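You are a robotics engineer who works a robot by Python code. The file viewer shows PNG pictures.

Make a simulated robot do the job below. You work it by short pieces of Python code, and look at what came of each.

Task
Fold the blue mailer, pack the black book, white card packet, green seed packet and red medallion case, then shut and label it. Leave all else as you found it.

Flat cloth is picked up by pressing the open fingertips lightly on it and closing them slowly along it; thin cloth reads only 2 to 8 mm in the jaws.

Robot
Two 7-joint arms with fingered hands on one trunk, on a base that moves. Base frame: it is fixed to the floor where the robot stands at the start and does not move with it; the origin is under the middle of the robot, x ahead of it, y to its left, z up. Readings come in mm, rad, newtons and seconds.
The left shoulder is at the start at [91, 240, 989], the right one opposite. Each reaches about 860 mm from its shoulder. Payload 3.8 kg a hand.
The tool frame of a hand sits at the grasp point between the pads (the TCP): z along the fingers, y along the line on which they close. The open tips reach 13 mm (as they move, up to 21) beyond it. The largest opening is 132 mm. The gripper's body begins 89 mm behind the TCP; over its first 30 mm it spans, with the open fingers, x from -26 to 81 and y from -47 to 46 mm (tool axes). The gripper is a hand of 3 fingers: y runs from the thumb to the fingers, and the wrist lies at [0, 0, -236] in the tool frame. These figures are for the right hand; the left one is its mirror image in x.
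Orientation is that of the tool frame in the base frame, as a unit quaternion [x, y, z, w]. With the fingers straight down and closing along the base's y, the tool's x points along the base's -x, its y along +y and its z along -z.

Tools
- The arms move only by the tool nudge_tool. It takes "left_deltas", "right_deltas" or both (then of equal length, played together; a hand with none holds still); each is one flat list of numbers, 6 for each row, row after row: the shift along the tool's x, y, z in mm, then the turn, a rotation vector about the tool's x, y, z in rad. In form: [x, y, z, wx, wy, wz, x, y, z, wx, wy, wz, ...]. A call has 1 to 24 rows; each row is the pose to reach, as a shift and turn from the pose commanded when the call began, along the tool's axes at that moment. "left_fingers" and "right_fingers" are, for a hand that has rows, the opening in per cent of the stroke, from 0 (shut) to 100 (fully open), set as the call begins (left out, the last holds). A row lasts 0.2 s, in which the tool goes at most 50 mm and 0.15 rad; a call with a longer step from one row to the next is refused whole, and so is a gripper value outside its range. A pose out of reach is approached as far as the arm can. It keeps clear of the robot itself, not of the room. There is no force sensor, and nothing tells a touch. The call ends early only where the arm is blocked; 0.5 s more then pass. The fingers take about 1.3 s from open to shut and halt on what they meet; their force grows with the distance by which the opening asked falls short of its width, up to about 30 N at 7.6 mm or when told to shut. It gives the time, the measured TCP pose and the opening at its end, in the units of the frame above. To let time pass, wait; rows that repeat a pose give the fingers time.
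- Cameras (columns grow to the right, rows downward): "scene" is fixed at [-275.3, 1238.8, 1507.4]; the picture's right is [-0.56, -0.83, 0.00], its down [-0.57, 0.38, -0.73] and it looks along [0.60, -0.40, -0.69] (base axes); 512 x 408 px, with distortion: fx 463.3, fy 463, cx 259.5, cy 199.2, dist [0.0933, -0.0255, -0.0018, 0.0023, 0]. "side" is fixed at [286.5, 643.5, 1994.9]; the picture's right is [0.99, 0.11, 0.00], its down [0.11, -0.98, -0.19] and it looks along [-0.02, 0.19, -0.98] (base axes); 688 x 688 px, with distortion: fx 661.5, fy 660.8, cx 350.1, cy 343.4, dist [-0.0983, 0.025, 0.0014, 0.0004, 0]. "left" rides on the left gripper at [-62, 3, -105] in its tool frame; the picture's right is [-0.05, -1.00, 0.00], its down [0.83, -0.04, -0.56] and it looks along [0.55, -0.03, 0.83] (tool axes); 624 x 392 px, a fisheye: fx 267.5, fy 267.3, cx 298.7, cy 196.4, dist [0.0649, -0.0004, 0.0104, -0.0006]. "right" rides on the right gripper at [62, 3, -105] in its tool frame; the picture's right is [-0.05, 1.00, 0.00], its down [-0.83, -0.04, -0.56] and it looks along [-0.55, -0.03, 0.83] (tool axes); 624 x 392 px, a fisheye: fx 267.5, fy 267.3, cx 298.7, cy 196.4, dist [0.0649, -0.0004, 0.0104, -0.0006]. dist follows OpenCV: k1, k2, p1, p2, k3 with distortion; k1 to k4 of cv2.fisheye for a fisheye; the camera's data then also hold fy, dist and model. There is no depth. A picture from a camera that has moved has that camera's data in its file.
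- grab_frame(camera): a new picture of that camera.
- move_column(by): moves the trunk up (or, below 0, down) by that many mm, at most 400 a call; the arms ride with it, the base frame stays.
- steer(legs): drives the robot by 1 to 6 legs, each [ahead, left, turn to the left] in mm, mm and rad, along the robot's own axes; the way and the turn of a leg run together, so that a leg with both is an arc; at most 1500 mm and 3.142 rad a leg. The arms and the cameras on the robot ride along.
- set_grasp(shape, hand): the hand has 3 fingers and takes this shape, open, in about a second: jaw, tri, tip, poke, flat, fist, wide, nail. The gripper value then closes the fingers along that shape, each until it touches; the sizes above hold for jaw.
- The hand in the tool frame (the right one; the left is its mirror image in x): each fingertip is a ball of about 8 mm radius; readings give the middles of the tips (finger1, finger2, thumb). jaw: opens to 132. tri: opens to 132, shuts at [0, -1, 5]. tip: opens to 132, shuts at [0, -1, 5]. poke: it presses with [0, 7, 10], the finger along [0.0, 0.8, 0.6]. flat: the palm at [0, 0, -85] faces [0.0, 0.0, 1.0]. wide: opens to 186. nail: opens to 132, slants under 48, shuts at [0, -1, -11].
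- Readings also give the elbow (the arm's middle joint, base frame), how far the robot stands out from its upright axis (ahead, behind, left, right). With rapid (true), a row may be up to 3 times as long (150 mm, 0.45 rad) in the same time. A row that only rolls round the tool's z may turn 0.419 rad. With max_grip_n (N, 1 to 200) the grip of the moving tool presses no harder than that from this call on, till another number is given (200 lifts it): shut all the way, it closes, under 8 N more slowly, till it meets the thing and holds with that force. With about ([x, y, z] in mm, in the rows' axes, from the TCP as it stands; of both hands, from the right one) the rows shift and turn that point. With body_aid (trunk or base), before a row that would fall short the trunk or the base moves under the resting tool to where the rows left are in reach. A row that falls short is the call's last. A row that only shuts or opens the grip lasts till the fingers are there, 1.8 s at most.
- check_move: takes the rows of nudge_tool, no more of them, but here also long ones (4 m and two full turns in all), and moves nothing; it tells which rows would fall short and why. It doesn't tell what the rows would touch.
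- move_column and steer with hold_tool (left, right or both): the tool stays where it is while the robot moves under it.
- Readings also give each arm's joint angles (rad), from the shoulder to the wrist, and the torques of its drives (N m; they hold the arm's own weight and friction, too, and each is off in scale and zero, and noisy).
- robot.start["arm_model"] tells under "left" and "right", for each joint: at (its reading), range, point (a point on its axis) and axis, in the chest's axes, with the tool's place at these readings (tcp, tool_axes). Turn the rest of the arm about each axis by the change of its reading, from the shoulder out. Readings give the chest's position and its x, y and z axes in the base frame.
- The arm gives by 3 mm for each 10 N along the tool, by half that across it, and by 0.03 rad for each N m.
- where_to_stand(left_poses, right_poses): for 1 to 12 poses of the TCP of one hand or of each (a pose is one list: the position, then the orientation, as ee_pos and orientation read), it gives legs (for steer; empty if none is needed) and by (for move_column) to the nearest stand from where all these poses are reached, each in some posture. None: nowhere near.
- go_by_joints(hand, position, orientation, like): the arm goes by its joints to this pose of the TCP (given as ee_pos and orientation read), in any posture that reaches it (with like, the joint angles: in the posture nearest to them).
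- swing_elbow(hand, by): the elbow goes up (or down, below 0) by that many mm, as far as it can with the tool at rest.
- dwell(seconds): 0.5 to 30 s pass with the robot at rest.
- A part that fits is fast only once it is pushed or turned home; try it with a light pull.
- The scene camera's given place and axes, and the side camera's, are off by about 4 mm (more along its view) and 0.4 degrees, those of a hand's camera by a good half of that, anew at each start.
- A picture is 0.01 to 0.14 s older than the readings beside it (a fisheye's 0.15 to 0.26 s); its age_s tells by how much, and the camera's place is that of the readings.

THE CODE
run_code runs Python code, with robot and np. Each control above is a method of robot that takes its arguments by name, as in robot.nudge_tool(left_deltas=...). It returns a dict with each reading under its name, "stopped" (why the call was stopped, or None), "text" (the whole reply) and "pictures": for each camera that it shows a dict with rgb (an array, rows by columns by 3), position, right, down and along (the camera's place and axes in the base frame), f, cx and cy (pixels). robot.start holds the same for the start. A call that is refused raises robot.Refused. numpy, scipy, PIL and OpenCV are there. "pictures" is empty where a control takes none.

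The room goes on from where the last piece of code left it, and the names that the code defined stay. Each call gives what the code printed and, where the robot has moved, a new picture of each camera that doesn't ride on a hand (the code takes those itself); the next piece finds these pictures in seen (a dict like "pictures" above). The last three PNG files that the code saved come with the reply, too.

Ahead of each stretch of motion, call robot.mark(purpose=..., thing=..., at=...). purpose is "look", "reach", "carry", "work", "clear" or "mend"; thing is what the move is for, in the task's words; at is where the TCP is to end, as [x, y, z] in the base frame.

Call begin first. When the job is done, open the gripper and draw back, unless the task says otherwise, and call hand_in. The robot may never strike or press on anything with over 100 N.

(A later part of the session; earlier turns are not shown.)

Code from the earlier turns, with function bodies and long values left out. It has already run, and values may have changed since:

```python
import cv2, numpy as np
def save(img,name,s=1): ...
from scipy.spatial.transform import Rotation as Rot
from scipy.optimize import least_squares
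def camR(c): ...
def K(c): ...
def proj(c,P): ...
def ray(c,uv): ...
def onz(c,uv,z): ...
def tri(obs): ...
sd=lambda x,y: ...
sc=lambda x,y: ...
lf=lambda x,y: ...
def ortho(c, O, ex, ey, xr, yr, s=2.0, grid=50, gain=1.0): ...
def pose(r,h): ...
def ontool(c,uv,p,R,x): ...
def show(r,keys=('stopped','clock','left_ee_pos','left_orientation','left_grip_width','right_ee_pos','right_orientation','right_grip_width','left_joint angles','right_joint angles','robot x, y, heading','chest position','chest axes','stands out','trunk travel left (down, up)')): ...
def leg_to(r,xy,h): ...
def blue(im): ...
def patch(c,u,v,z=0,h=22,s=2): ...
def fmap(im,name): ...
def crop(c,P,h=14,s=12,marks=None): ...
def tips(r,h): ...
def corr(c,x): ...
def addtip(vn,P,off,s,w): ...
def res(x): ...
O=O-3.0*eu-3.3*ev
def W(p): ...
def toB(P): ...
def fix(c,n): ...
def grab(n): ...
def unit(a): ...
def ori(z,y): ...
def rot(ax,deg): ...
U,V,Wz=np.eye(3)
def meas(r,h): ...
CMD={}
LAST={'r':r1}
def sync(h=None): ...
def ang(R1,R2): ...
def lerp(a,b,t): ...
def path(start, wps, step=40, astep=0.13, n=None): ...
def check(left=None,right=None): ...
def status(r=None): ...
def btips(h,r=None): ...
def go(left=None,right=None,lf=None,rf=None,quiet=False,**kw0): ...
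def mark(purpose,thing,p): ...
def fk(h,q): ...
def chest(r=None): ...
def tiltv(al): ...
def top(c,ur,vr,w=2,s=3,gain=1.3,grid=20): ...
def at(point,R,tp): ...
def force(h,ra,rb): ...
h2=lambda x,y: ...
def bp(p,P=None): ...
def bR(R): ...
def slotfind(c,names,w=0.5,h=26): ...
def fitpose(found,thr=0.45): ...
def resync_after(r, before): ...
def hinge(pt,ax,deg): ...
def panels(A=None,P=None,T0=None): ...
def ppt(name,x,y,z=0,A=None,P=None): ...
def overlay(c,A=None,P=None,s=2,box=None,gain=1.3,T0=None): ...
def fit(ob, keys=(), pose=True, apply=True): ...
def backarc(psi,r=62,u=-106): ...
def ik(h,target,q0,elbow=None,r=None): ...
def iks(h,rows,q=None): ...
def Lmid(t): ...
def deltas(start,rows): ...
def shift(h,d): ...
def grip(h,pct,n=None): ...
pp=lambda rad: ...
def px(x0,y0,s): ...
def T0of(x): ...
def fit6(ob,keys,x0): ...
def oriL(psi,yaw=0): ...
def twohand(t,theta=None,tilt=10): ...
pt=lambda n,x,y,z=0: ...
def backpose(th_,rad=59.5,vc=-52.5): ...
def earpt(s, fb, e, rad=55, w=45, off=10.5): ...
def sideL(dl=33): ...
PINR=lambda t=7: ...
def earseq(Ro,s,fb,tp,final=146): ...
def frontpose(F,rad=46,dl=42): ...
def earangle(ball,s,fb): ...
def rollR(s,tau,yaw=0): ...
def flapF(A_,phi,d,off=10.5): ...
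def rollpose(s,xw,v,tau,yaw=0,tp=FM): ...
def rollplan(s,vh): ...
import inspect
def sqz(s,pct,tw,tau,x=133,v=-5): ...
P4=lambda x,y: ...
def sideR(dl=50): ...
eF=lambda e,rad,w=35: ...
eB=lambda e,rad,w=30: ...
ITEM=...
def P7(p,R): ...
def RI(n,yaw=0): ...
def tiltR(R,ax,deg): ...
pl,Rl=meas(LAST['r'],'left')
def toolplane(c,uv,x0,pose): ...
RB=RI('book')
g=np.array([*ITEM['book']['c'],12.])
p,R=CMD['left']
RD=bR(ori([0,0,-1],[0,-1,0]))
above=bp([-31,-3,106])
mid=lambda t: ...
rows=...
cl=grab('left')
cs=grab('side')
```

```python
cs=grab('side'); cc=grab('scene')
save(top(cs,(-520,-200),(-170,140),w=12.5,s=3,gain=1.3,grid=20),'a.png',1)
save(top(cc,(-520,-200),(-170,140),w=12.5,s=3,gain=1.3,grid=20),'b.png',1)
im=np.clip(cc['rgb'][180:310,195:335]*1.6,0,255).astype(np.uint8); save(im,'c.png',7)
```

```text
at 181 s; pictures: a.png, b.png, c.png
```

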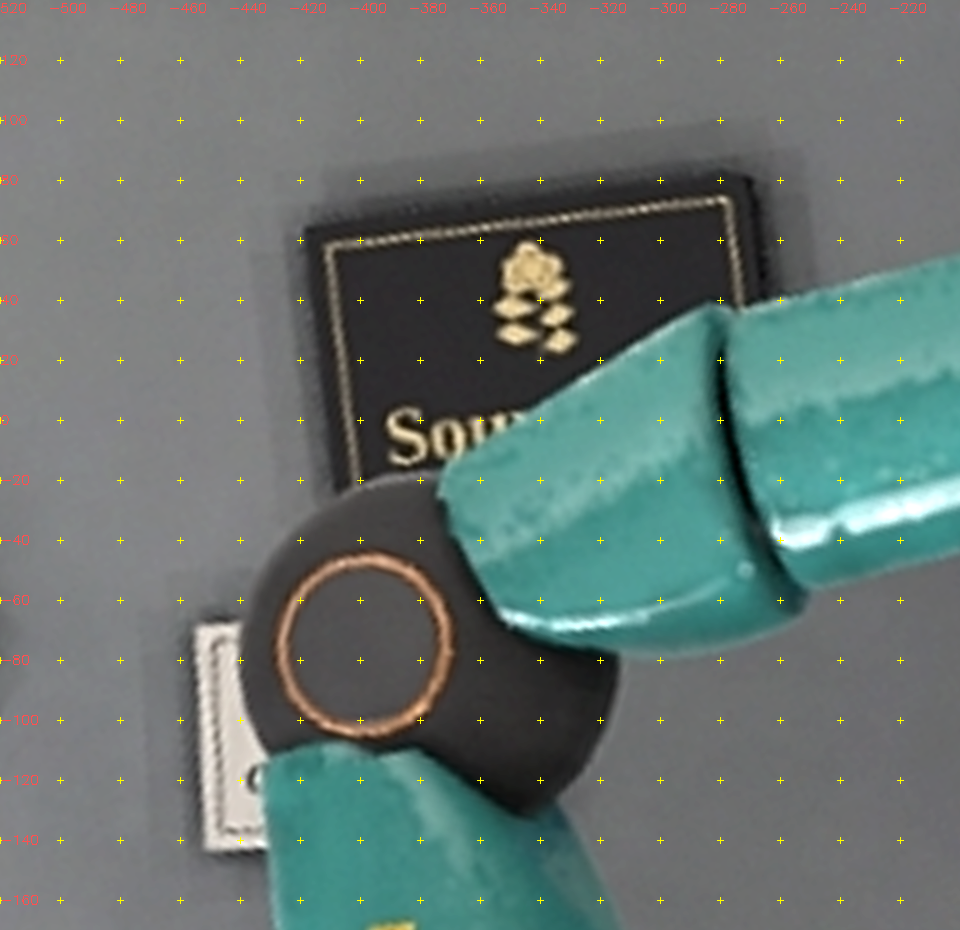

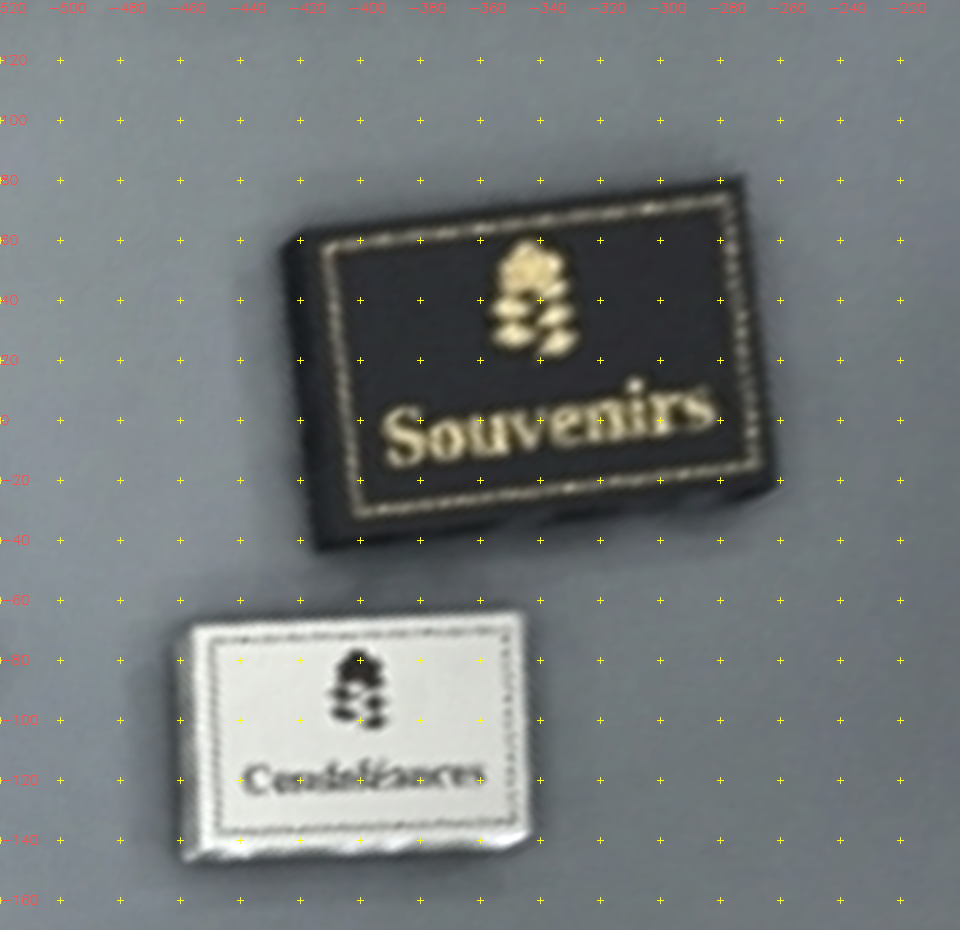

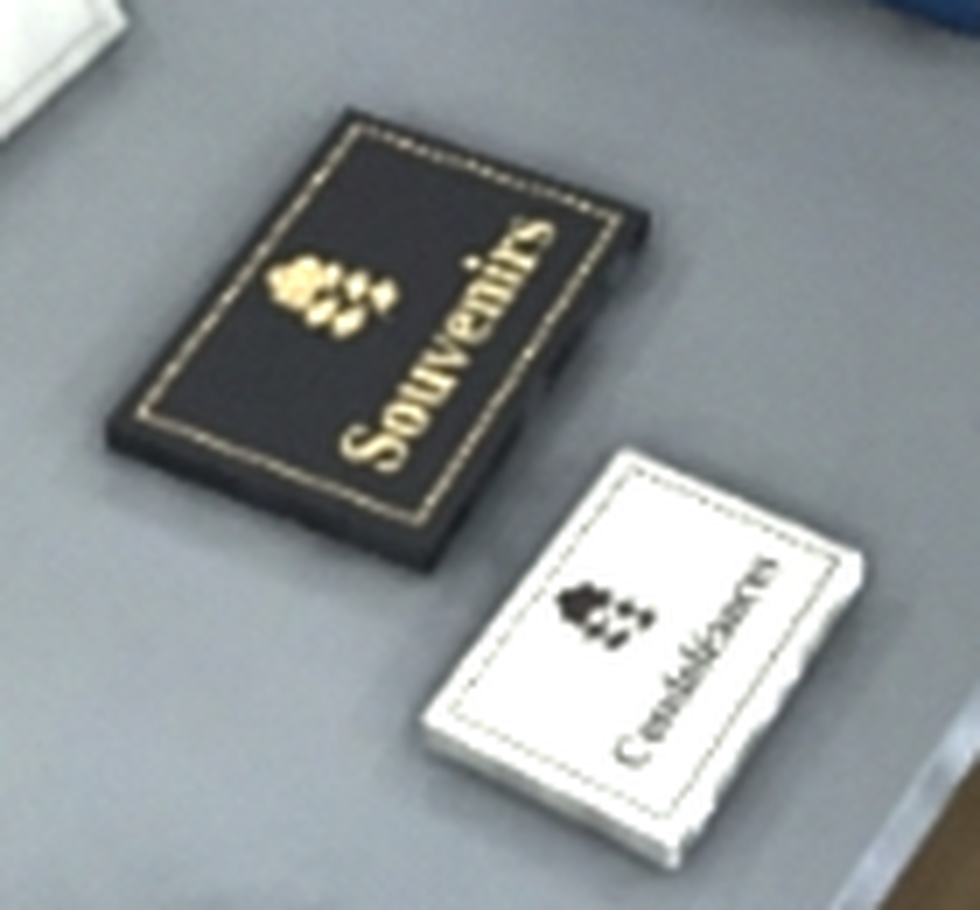

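```python
pl,Rl=meas(LAST['r'],'left'); cl=grab('left')
def toolz(c,uv,z0,pose):
    o=toB(c['position']); d=toB(c['position']+np.ravel(ray(c,uv))*100)-o
    o=pose[1].T@(o-pose[0]); d=pose[1].T@d; t=(z0-o[2])/d[2]; return o+t*d
fr=[(398,42),(859,78),(736,547),(451,538)]; ou=[(364,5),(895,48),(750,560),(434,547)]
for z in (-2,0,2,4):
    Q=np.array([toolz(cl,h2(*q),z,(pl,Rl)) for q in fr]); Q2=np.array([toolz(cl,h2(*q),z,(pl,Rl)) for q in ou])
    print(z,np.round([np.linalg.norm(Q[i]-Q[(i+1)%4]) for i in range(4)],1),np.round([np.linalg.norm(Q2[i]-Q2[(i+1)%4]) for i in range(4)],1),Q2.mean(0))
for L in ([(566,201),(958,101),(1022,364),(630,461)],[(328,246),(729,198),(760,465),(359,515)]):
    L=np.array(L)/3; print(np.round([np.linalg.norm(L[i]-L[(i+1)%4]) for i in range(4)],1))
```

```text
-2 [ 84.8 126.8  85.2 127.8] [ 97.4 140.3  97.2 139.9] [-2. -1. -2.]
0 [ 86.5 129.3  86.8 130.3] [ 99.3 143.   99.1 142.6] [-0.9 -1.1  0. ]
2 [ 88.1 131.8  88.5 132.8] [101.2 145.8 101.  145.4] [ 0.3 -1.3  2. ]
4 [ 89.8 134.2  90.2 135.3] [103.1 148.5 102.9 148.1] [ 1.4 -1.4  4. ]
[134.9  90.2 134.6  89.3]
[134.6  89.6 134.7  90.3]
at 181 s; pictures: none, as the robot has not moved
```

```python
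ITEM['book'].update(c=(-338.3,20.0),yaw=7.0,top=9)
def RG(n,yaw=0,t=0.9): return RI(n,yaw)@rot(np.array([1.,0,0]),-t)
RB=RG('book'); print('thumb lower by',(RB@np.array([0,60,0]))[2]-(RB@np.array([0,-60,0]))[2])
g=np.array([*ITEM['book']['c'],7.])
p,R=CMD['left']; mid=lambda t: lerp((p,R),(p,RB),t)[1]
rows=path((p,R),[(np.array([-80,6,114.]),R),(np.array([-215,6,114.]),mid(.5)),(np.array([-305,15,88.]),mid(.9)),(g+[0,0,48],RB),(g+[0,0,18],RB)],step=44)+[(g+[0,0,7],RB),(g,RB)]
mark('mend','black book',g)
go(rows,lf=92); print(btips('left'))
cl=grab('left'); pl,Rl=meas(LAST['r'],'left')
save(cl['rgb'],'a.png',2)
```

```text
thumb lower by 1.8848780774184806
left p [-339.9   19.8   10.8] err [-1.6 -0.2  3.8] aerr [ 0.5 -0.2 -0.4] g 121.0 q 1.22 1.30 -1.00 1.78 -1.70 1.43 0.88 elb [-521. -211.  291.]
right p [256.8  87.8 215.1] err [1.2 0.1 0.5] aerr [0. 0. 0.] g 33.6 q 1.40 1.26 -0.66 1.36 1.97 -1.64 -2.66 elb [ 457. -184.  327.]
[[-343.7  -49.6    6.9]
 [-319.9  -45.7    5.9]
 [-347.7   90.     6.5]]
at 184 s; pictures: scene, side, a.png
```

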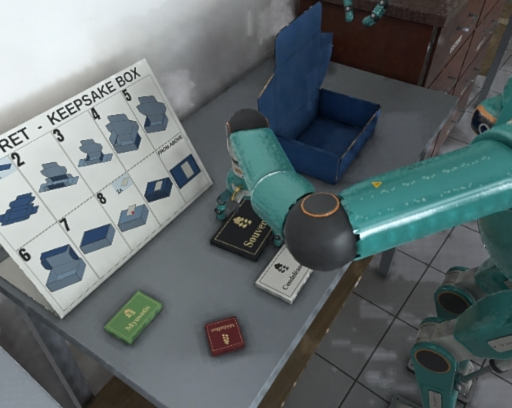

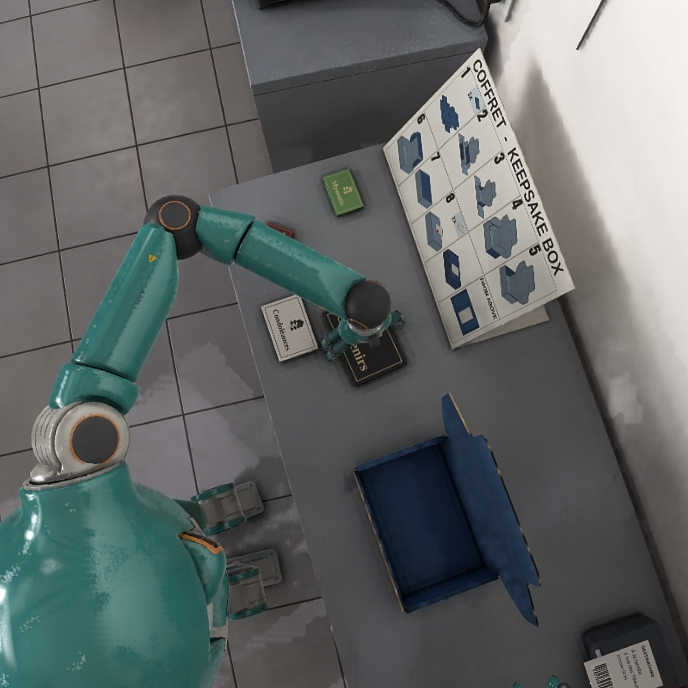

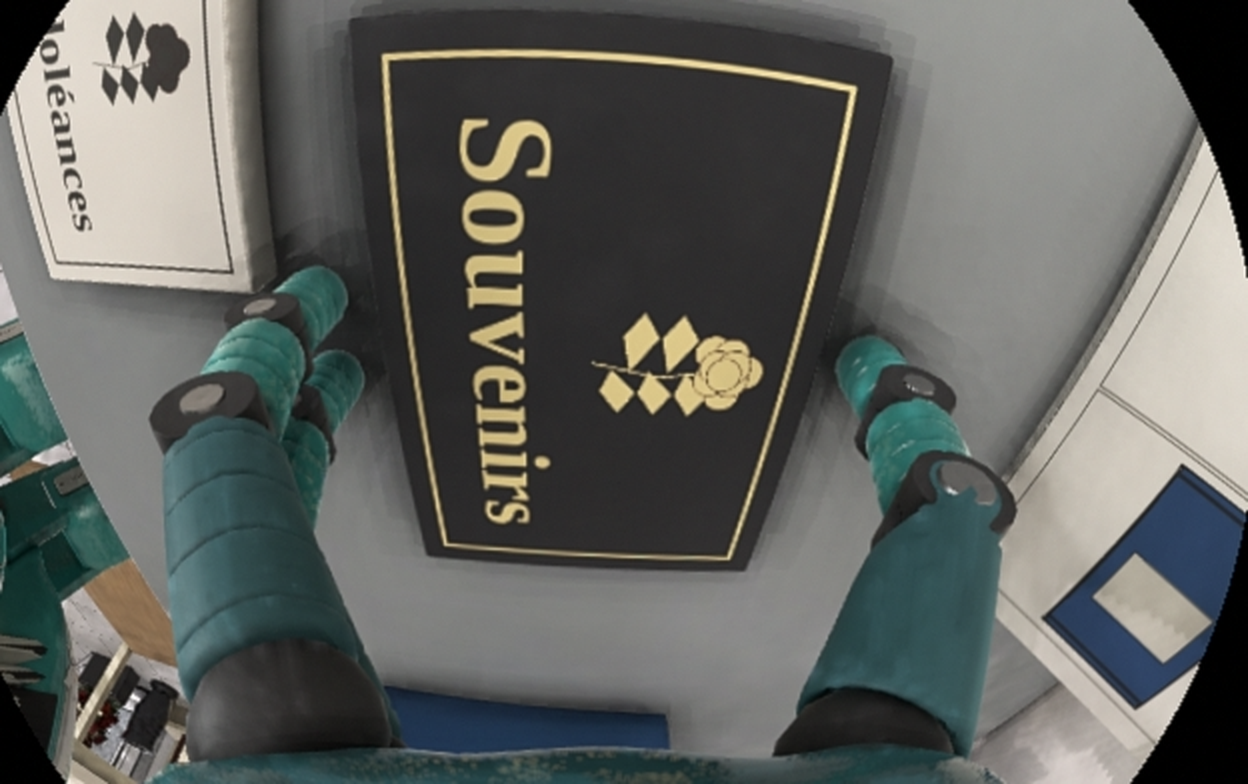

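```python
def bookpose(c,fr,pose,size=(90.0,134.7)):
    loc=np.array([[-size[1]/2,size[0]/2,0],[-size[1]/2,-size[0]/2,0],[size[1]/2,-size[0]/2,0],[size[1]/2,size[0]/2,0]])
    def f(x):
        Q=loc@Rot.from_rotvec(x[3:]).as_matrix().T+x[:3]
        return (proj(c,W(Q@pose[1].T+pose[0]))-np.array(fr)).ravel()
    s=least_squares(f,[0,0,2,0,0,0]); print('centre (tool)',s.x[:3],'rot deg',np.degrees(s.x[3:]),'res',np.abs(s.fun).max().round(2)); return s.x
bookpose(cl,[h2(*q) for q in [(384,57),(854,89),(730,559),(444,545)]],(pl,Rl))
r=grip('left',0,30); status(); print(btips('left'))
c1=grab('left'); P1=meas(r,'left')
p,R=CMD['left']
mark('mend','black book',p+[0,0,17])
go([(p+[0,0,5],R),(p+[0,0,11],R),(p+[0,0,17],R)]); print(LAST['r']['left_fingertips'])
c2=grab('left'); P2=meas(LAST['r'],'left')
save(c1['rgb'],'a.png',2); save(c2['rgb'],'b.png',2)
```

```text
centre (tool) [ 3.3 -0.9  1.1] rot deg [ 0.9 -0.4 -0.2] res 0.5
grip left None 110.8 [[-12.0, 63.1, 4.6], [12.5, 62.0, 4.9], [0.6, -67.2, 2.9]] 184.5
left p [-341.3   20.1   10.6] err [-3.   0.1  3.6] aerr [ 0.5 -0.2 -0.4] g 110.8 q 1.22 1.30 -1.00 1.78 -1.70 1.43 0.87 elb [-521. -211.  291.]
right p [256.   87.8 214.9] err [0.4 0.2 0.3] aerr [-0.  -0.  -0.1] g 33.6 q 1.40 1.26 -0.66 1.36 1.97 -1.64 -2.66 elb [ 457. -184.  327.]
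[[-345.9  -44.     6.4]
 [-321.7  -40.1    6.2]
 [-348.4   86.9    7.2]]
left p [-340.9   20.6   23.7] err [-2.6  0.6 -0.3] aerr [ 0.2 -0.1 -0.2] g 68.2 q 1.24 1.31 -0.99 1.79 -1.67 1.46 0.88 elb [-521. -213.  299.]
right p [255.9  88.2 215.1] err [0.3 0.5 0.5] aerr [-0.  -0.  -0.1] g 33.6 q 1.40 1.26 -0.66 1.36 1.97 -1.64 -2.66 elb [ 457. -184.  327.]
[[-11.6, 29.8, 3.5], [12.8, 30.2, 3.2], [0.4, -30.2, 4.3]]
at 186 s; pictures: scene, side, a.png, b.png
```

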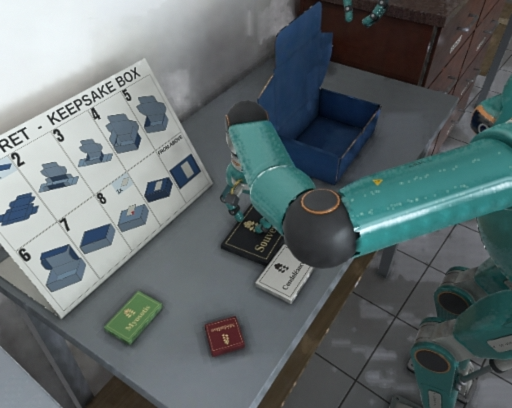

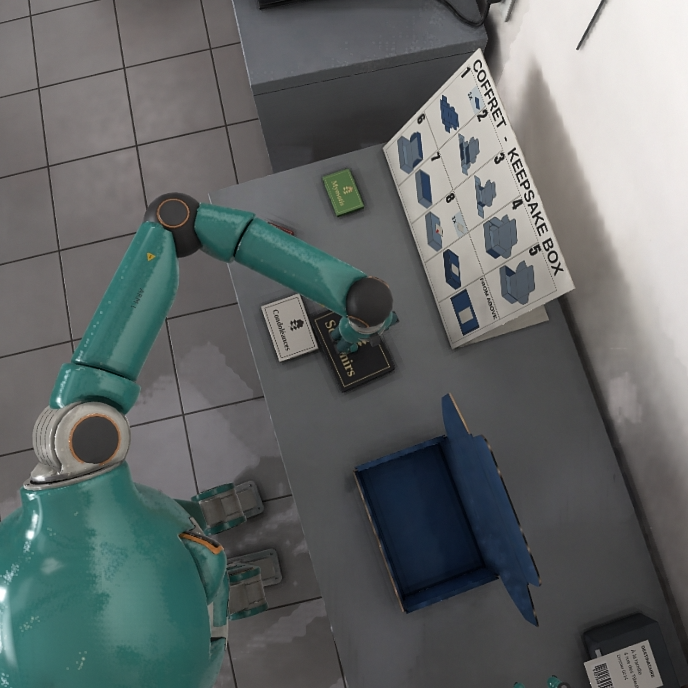

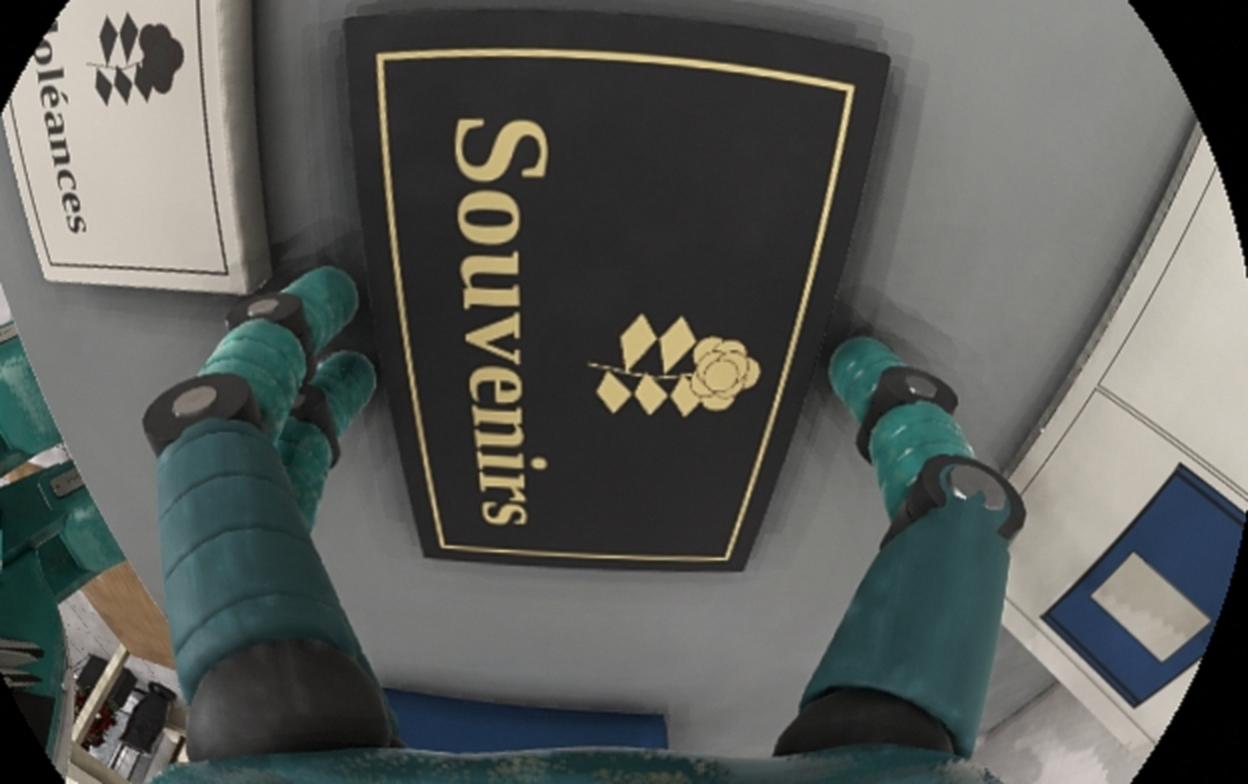

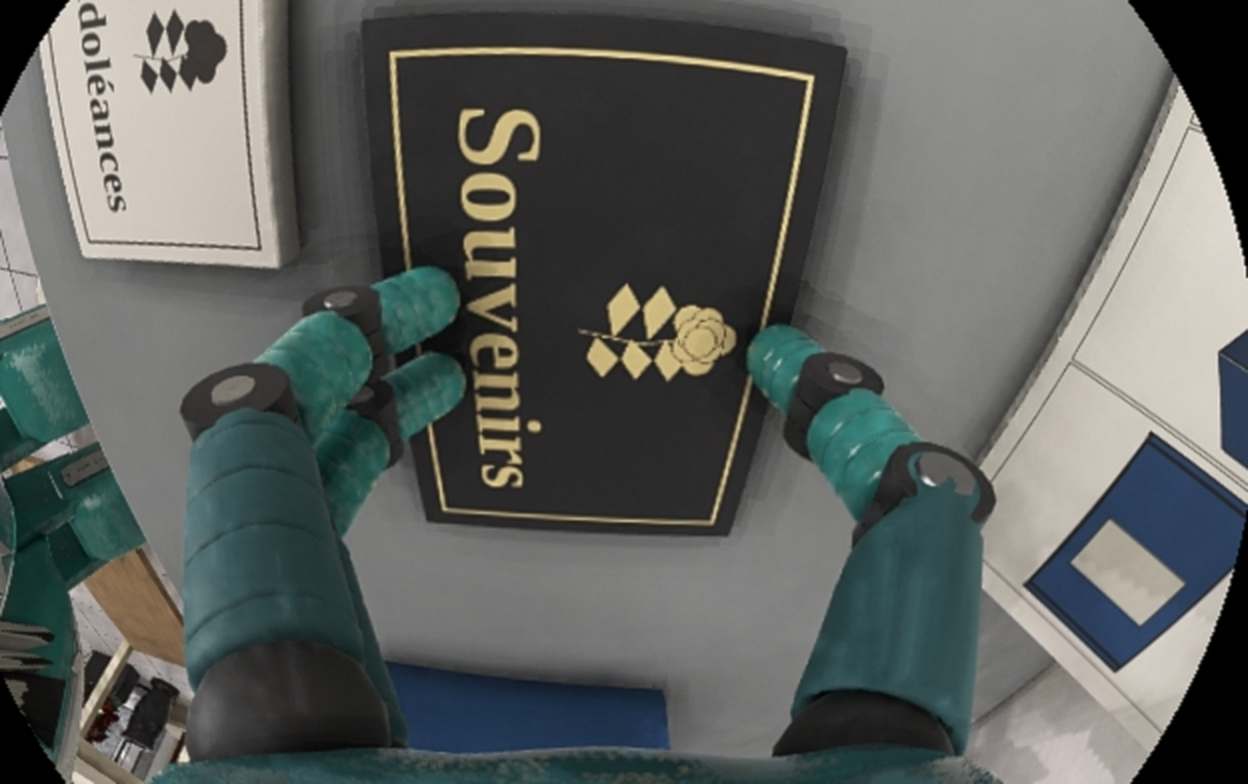

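```python
cl=grab('left'); cs=grab('side'); cc=grab('scene')
save(cl['rgb'],'a.png',2)
save(top(cs,(-520,-200),(-170,140),w=11,s=3,gain=1.3,grid=20),'b.png',1)
save(top(cl,(-520,-200),(-170,140),w=9.5,s=3,gain=1.3,grid=20),'c.png',1)
r=robot.grab_frame(camera='left'); print(r['text'][:900])
```

```text
taken
at 187 s; pictures: a.png, b.png, c.png
```

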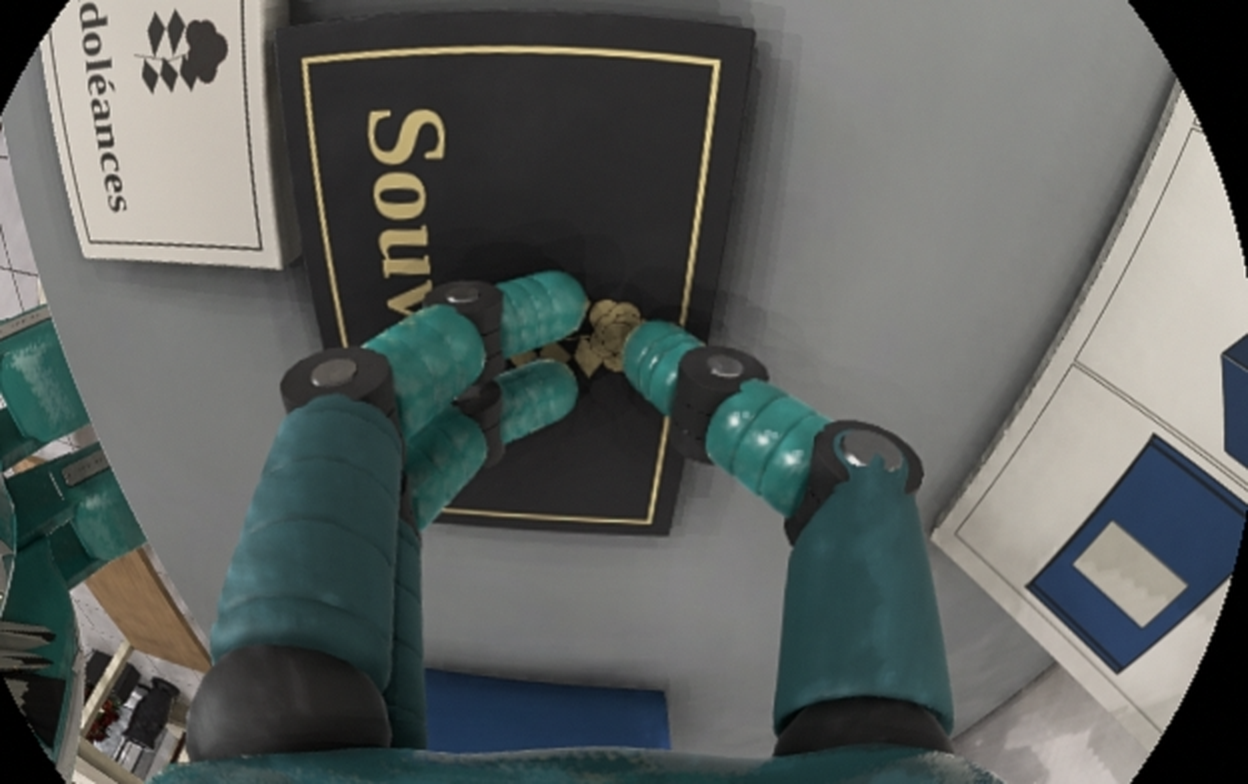

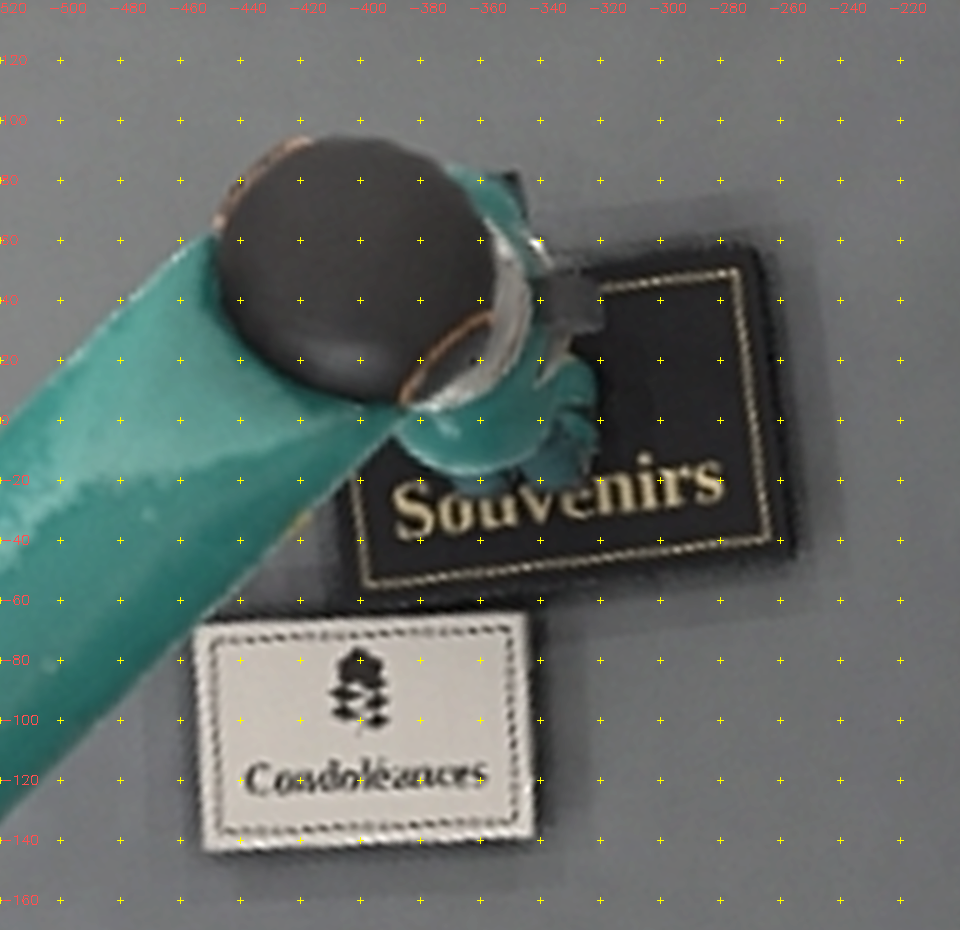

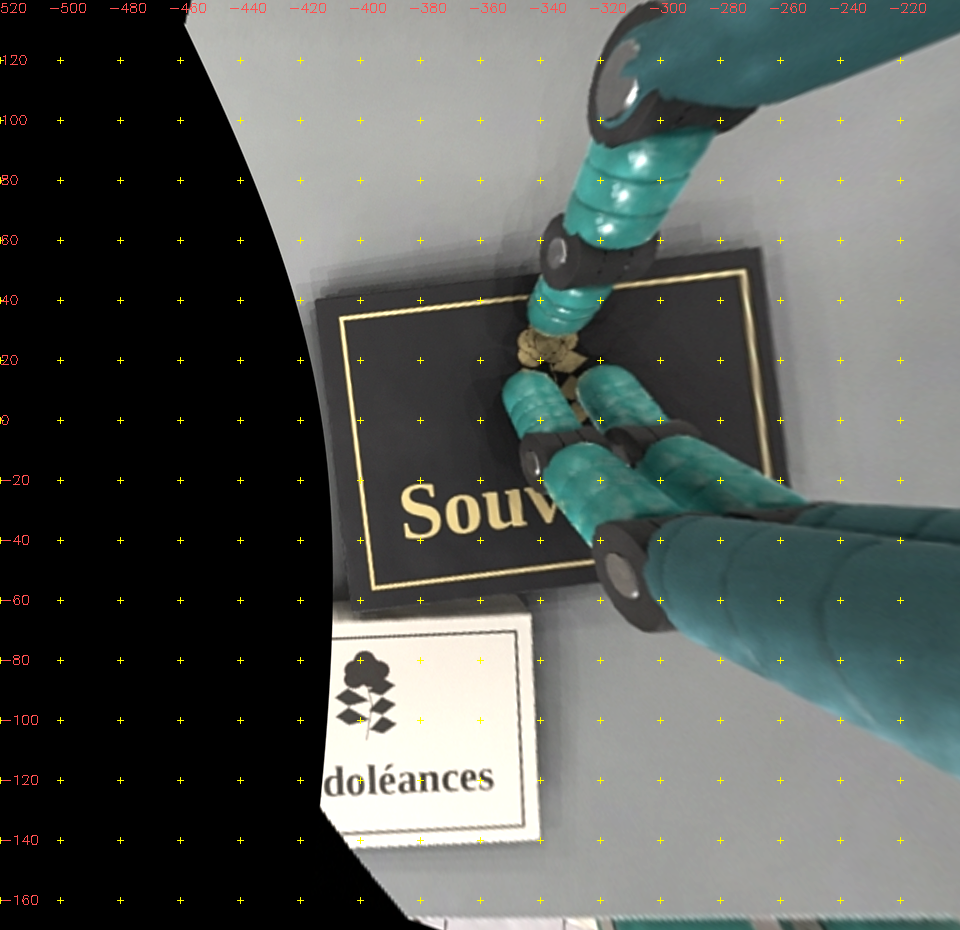

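```python
pl,Rl=meas(LAST['r'],'left')
x=bookpose(cl,[h2(*q) for q in [(304,61),(717,63),(650,522)]]+[proj(cl,W(np.array([-263,-41,9.5])))[0]],(pl,Rl)) if False else None
Q=np.array([toB(onz(cl,h2(*q),O[2]+9.5)) for q in [(304,61),(717,63),(650,522)]]); print(Q)
cen=(Q[0]+Q[2])/2; yaw=np.degrees(np.arctan2(*(Q[2]-Q[1])[1::-1])); print(cen,yaw)
ITEM['book'].update(c=tuple(cen[:2]),yaw=6.7)
RB=RG('book'); ex=rot(Wz,6.7)@U
g=np.array([cen[0],cen[1],10.6])+8*ex
print('fingers at',g+RB@[-12,66,5],g+RB@[12,66,5])
p,R=CMD['left']
mark('mend','black book',g)
go([(p+[0,0,10],R)],quiet=True)
rows=path(CMD['left'],[(g+[0,0,22],RB)],n=5)+[(g+[0,0,22],RB)]
go(rows,lf=88)
cl=grab('left'); save(cl['rgb'],'a.png',2)
```

```text
[[-395.5  -55.9    9.5]
 [-406.3   34.     9.5]
 [-272.4   50.     9.5]]
[-333.9   -3.     9.5] 6.8048917955962995
fingers at [-330.2  -69.     6.6] [-306.4  -66.2    6.6]
left p [-326.5   -3.    33.7] err [-0.5 -1.   1.1] aerr [ 0.2 -0.1  0.1] g 115.1 q 1.23 1.34 -0.97 1.90 -1.67 1.47 0.96 elb [-525. -219.  308.]
right p [255.9  88.1 215.1] err [0.3 0.4 0.5] aerr [-0.  -0.  -0.1] g 33.6 q 1.40 1.26 -0.66 1.36 1.97 -1.64 -2.66 elb [ 457. -184.  327.]
at 189 s; pictures: scene, side, a.png
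```

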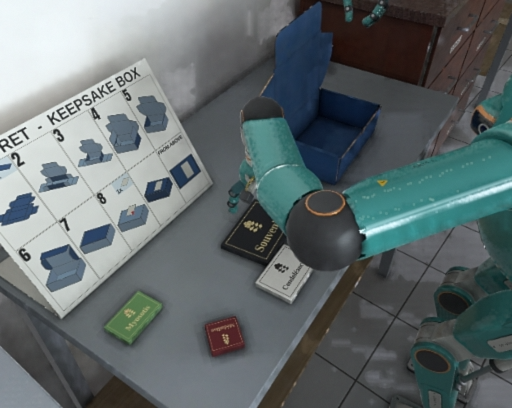

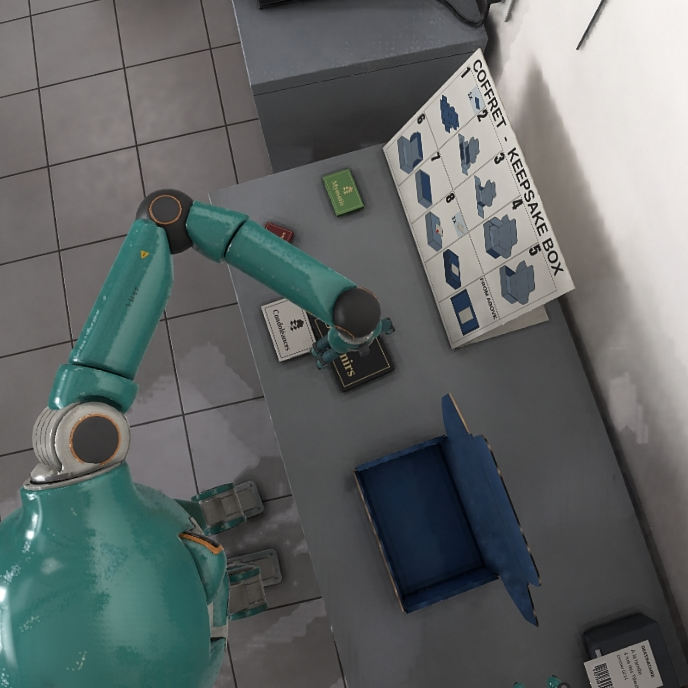

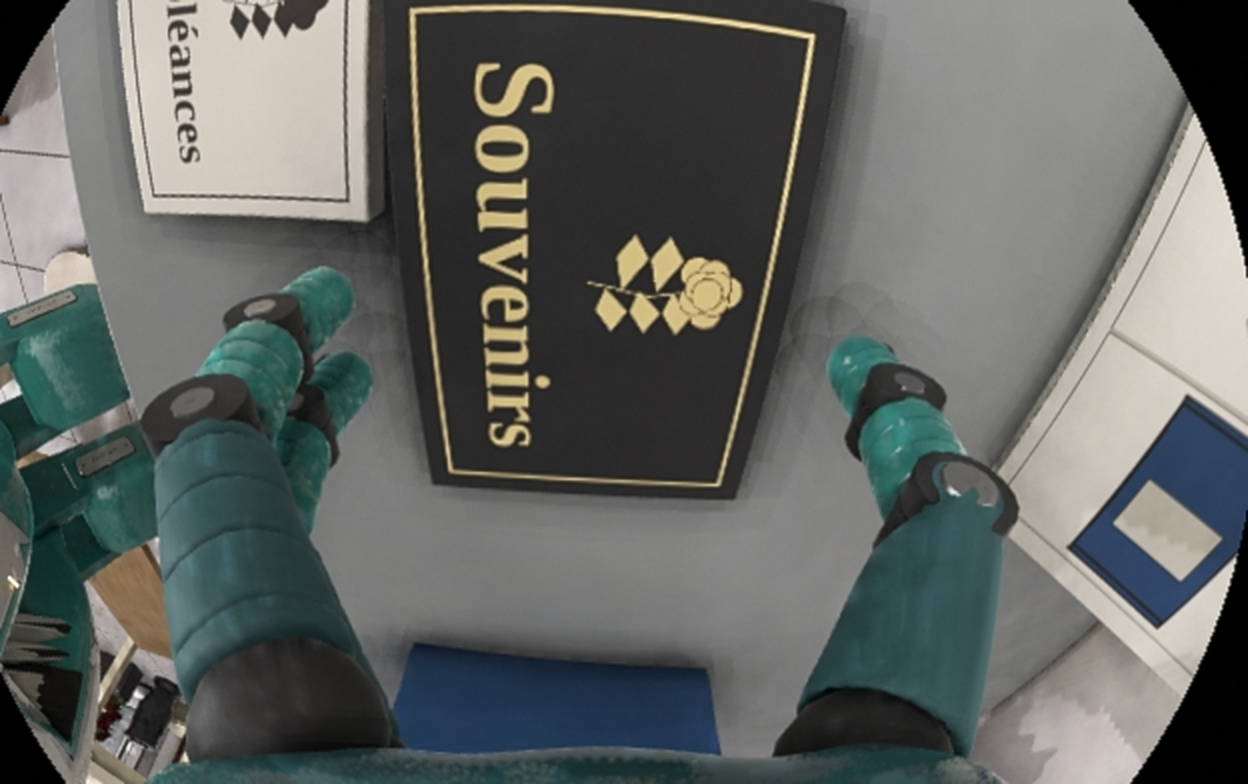

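```python
pl,Rl=meas(LAST['r'],'left')
x=bookpose(cl,[h2(*q) for q in [(411,11),(813,37),(721,485),(449,471)]],(pl,Rl)); print(pl+Rl@x[:3])
print('card corner',toB(onz(cl,h2(368,221),O[2]+8)))
g=g-2*ex; g[2]=10.2
go([(g+[0,0,9],RB),(g+[0,0,2],RB),(g,RB)]); print(btips('left'))
r=grip('left',0,20); status(); print(btips('left'))
c1=grab('left'); P1=meas(r,'left'); save(c1['rgb'],'a.png',2)
```

```text
centre (tool) [-7.6  0.7 23.5] rot deg [ 0.7 -0.5 -0.1] res 1.0
[-333.9   -4.9   10.2]
card corner [-342.8  -67.     8. ]
left p [-328.9   -1.    11.4] err [-0.9  1.3  1.2] aerr [ 0.3 -0.2  0.1] g 115.4 q 1.20 1.32 -0.99 1.88 -1.71 1.43 0.95 elb [-529. -219.  294.]
right p [256.   87.8 215.4] err [0.4 0.2 0.8] aerr [0. 0. 0.] g 33.6 q 1.40 1.26 -0.66 1.36 1.97 -1.64 -2.66 elb [ 459. -189.  325.]
[[-333.4  -68.5    7.4]
 [-309.6  -64.9    6.9]
 [-337.6   66.4    6.6]]
grip left None 98.0 [[-11.2, 54.7, 4.8], [12.9, 55.0, 5.2], [0.1, -62.2, 3.5]] 191.2
left p [-328.9   -1.1   11.4] err [-0.9  1.1  1.2] aerr [ 0.2 -0.1 -0.1] g 98.0 q 1.20 1.32 -0.99 1.88 -1.70 1.43 0.95 elb [-529. -219.  294.]
right p [255.9  87.9 215.1] err [0.3 0.3 0.5] aerr [-0.  -0.  -0.1] g 33.6 q 1.40 1.26 -0.66 1.36 1.97 -1.64 -2.66 elb [ 460. -187.  327.]
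[[-333.7  -56.8    7.2]
 [-309.7  -54.3    6.9]
 [-335.9   60.6    7.1]]
at 191 s; pictures: scene, side, a.png
```

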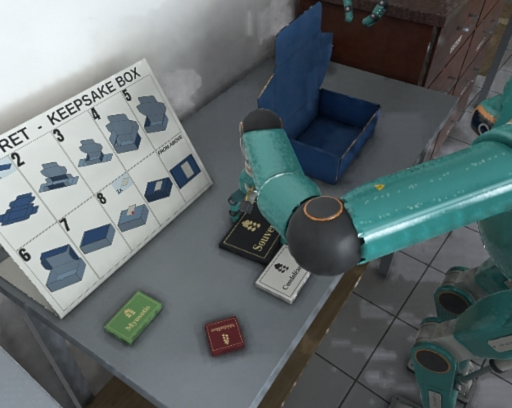

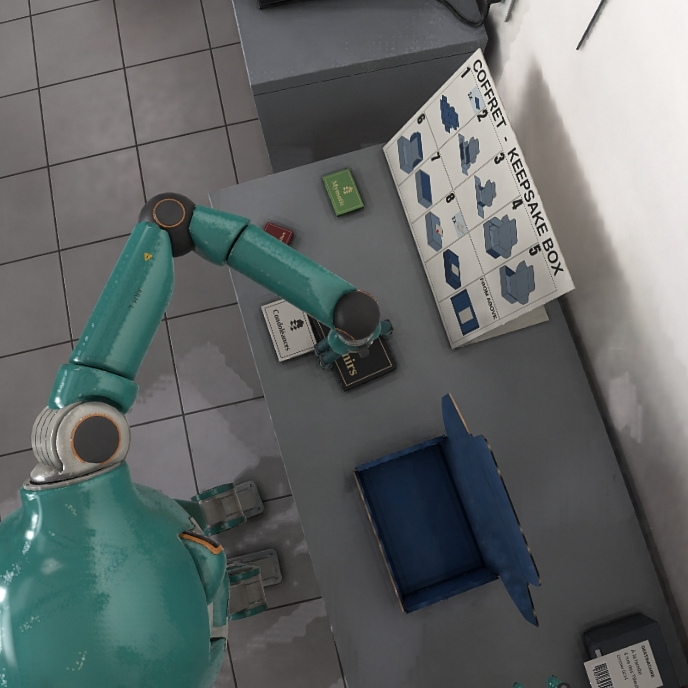

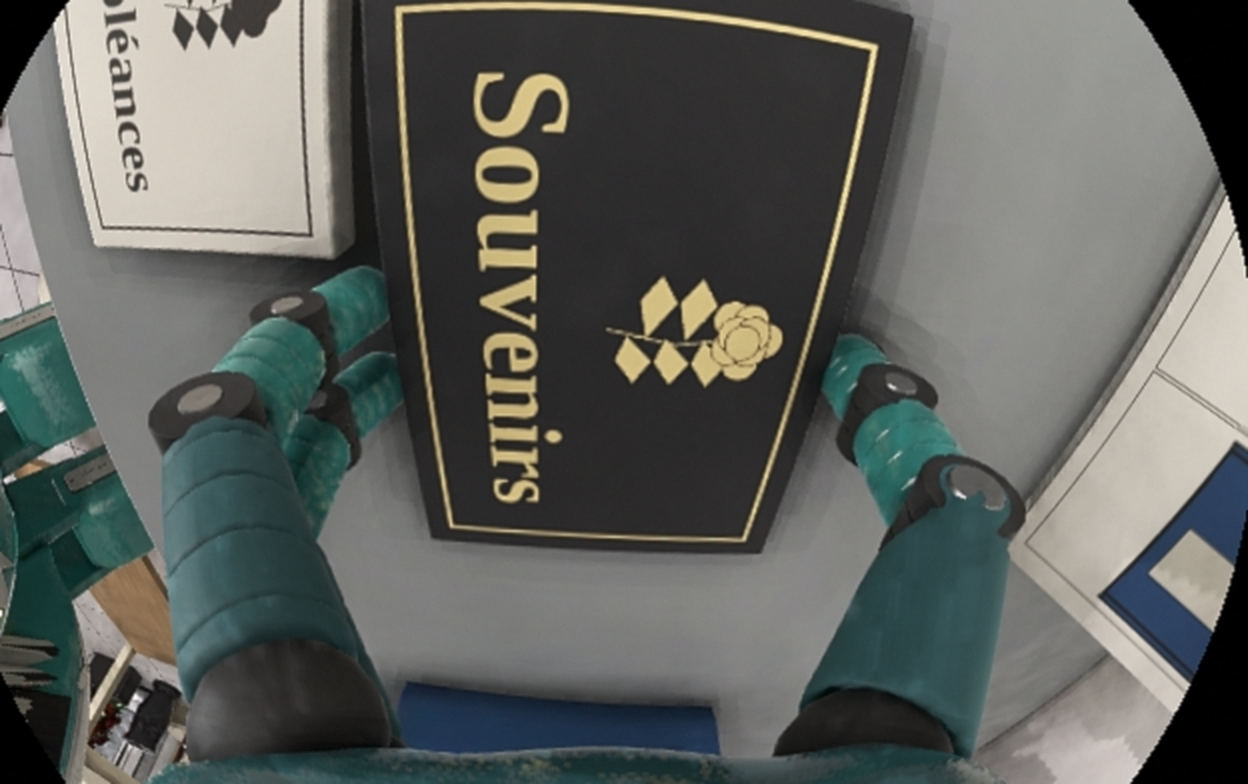

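```python
def framepts(c,guess,win=7):
    # refine the gold frame's four corners by fitting its four lines
    g=c['rgb'].astype(float); m=cv2.GaussianBlur((g[...,0]+g[...,1])/2,(0,0),0.7)
    return m
x1=bookpose(c1,[h2(*q) for q in [(398,10),(875,47),(745,540),(451,526)]],P1)
p,R=CMD['left']
mark('mend','black book',p+[0,0,15])
go([(p+[0,0,4],R),(p+[0,0,9],R),(p+[0,0,15],R)]); print(LAST['r']['left_fingertips'])
c2=grab('left'); r=robot.dwell(seconds=0.7); LAST['r']=r; c3=grab('left'); print(r['left_grip_width'],r['left_fingertips'],r['clock'])
def flow(a,b):
    A=cv2.cvtColor(a['rgb'],cv2.COLOR_RGB2GRAY); B=cv2.cvtColor(b['rgb'],cv2.COLOR_RGB2GRAY)
    pts=np.float32([h2(*q) for q in [(398,10),(875,47),(745,540),(451,526),(520,100),(740,340),(515,490)]])[:,None]
    q,st,_=cv2.calcOpticalFlowPyrLK(A,B,pts,None,winSize=(15,15),maxLevel=2); return q[:,0],(q-pts)[:,0]
for c in (c2,c3):
    q,d=flow(c1,c); print(np.round(d,1).tolist()); bookpose(c,q[:4],meas(r,'left'))
save(c3['rgb'],'b.png',2)
```

```text
centre (tool) [-4.1 -3.6  1.4] rot deg [ 0.9 -0.4 -0.2] res 0.26
left p [-329.7   -2.7   26.2] err [-1.7 -0.5  1. ] aerr [ 0.1 -0.2  0.1] g 95.7 q 1.22 1.34 -0.97 1.89 -1.68 1.46 0.95 elb [-528. -220.  301.]
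right p [255.8  88.2 215.3] err [0.2 0.6 0.7] aerr [0. 0. 0.] g 33.6 q 1.40 1.26 -0.66 1.36 1.97 -1.64 -2.66 elb [ 460. -187.  327.]
[[-11.2, 54.7, 4.8], [12.9, 55.0, 5.2], [0.1, -62.2, 3.5]]
95.7 [[-11.2, 54.7, 4.8], [12.9, 55.0, 5.2], [0.1, -62.2, 3.5]] 193.0
[[-0.699999988079071, 0.20000000298023224], [-2.5, -0.4000000059604645], [-0.8999999761581421, 0.20000000298023224], [-1.100000023841858, 0.30000001192092896], [-1.2000000476837158, -0.30000001192092896], [-1.2999999523162842, -0.699999988079071], [-1.100000023841858, 0.10000000149011612]]
centre (tool) [-4.1 -5.2  0.9] rot deg [0.9 0.1 0. ] res 0.25
[[-0.6000000238418579, 0.20000000298023224], [-2.5, -0.4000000059604645], [-0.8999999761581421, 0.20000000298023224], [-1.100000023841858, 0.4000000059604645], [-1.2000000476837158, -0.10000000149011612], [-1.2999999523162842, -0.699999988079071], [-1.100000023841858, 0.20000000298023224]]
centre (tool) [-4.2 -5.3  1.3] rot deg [0.9 0.1 0. ] res 0.24
at 193 s; pictures: scene, side, b.png
```

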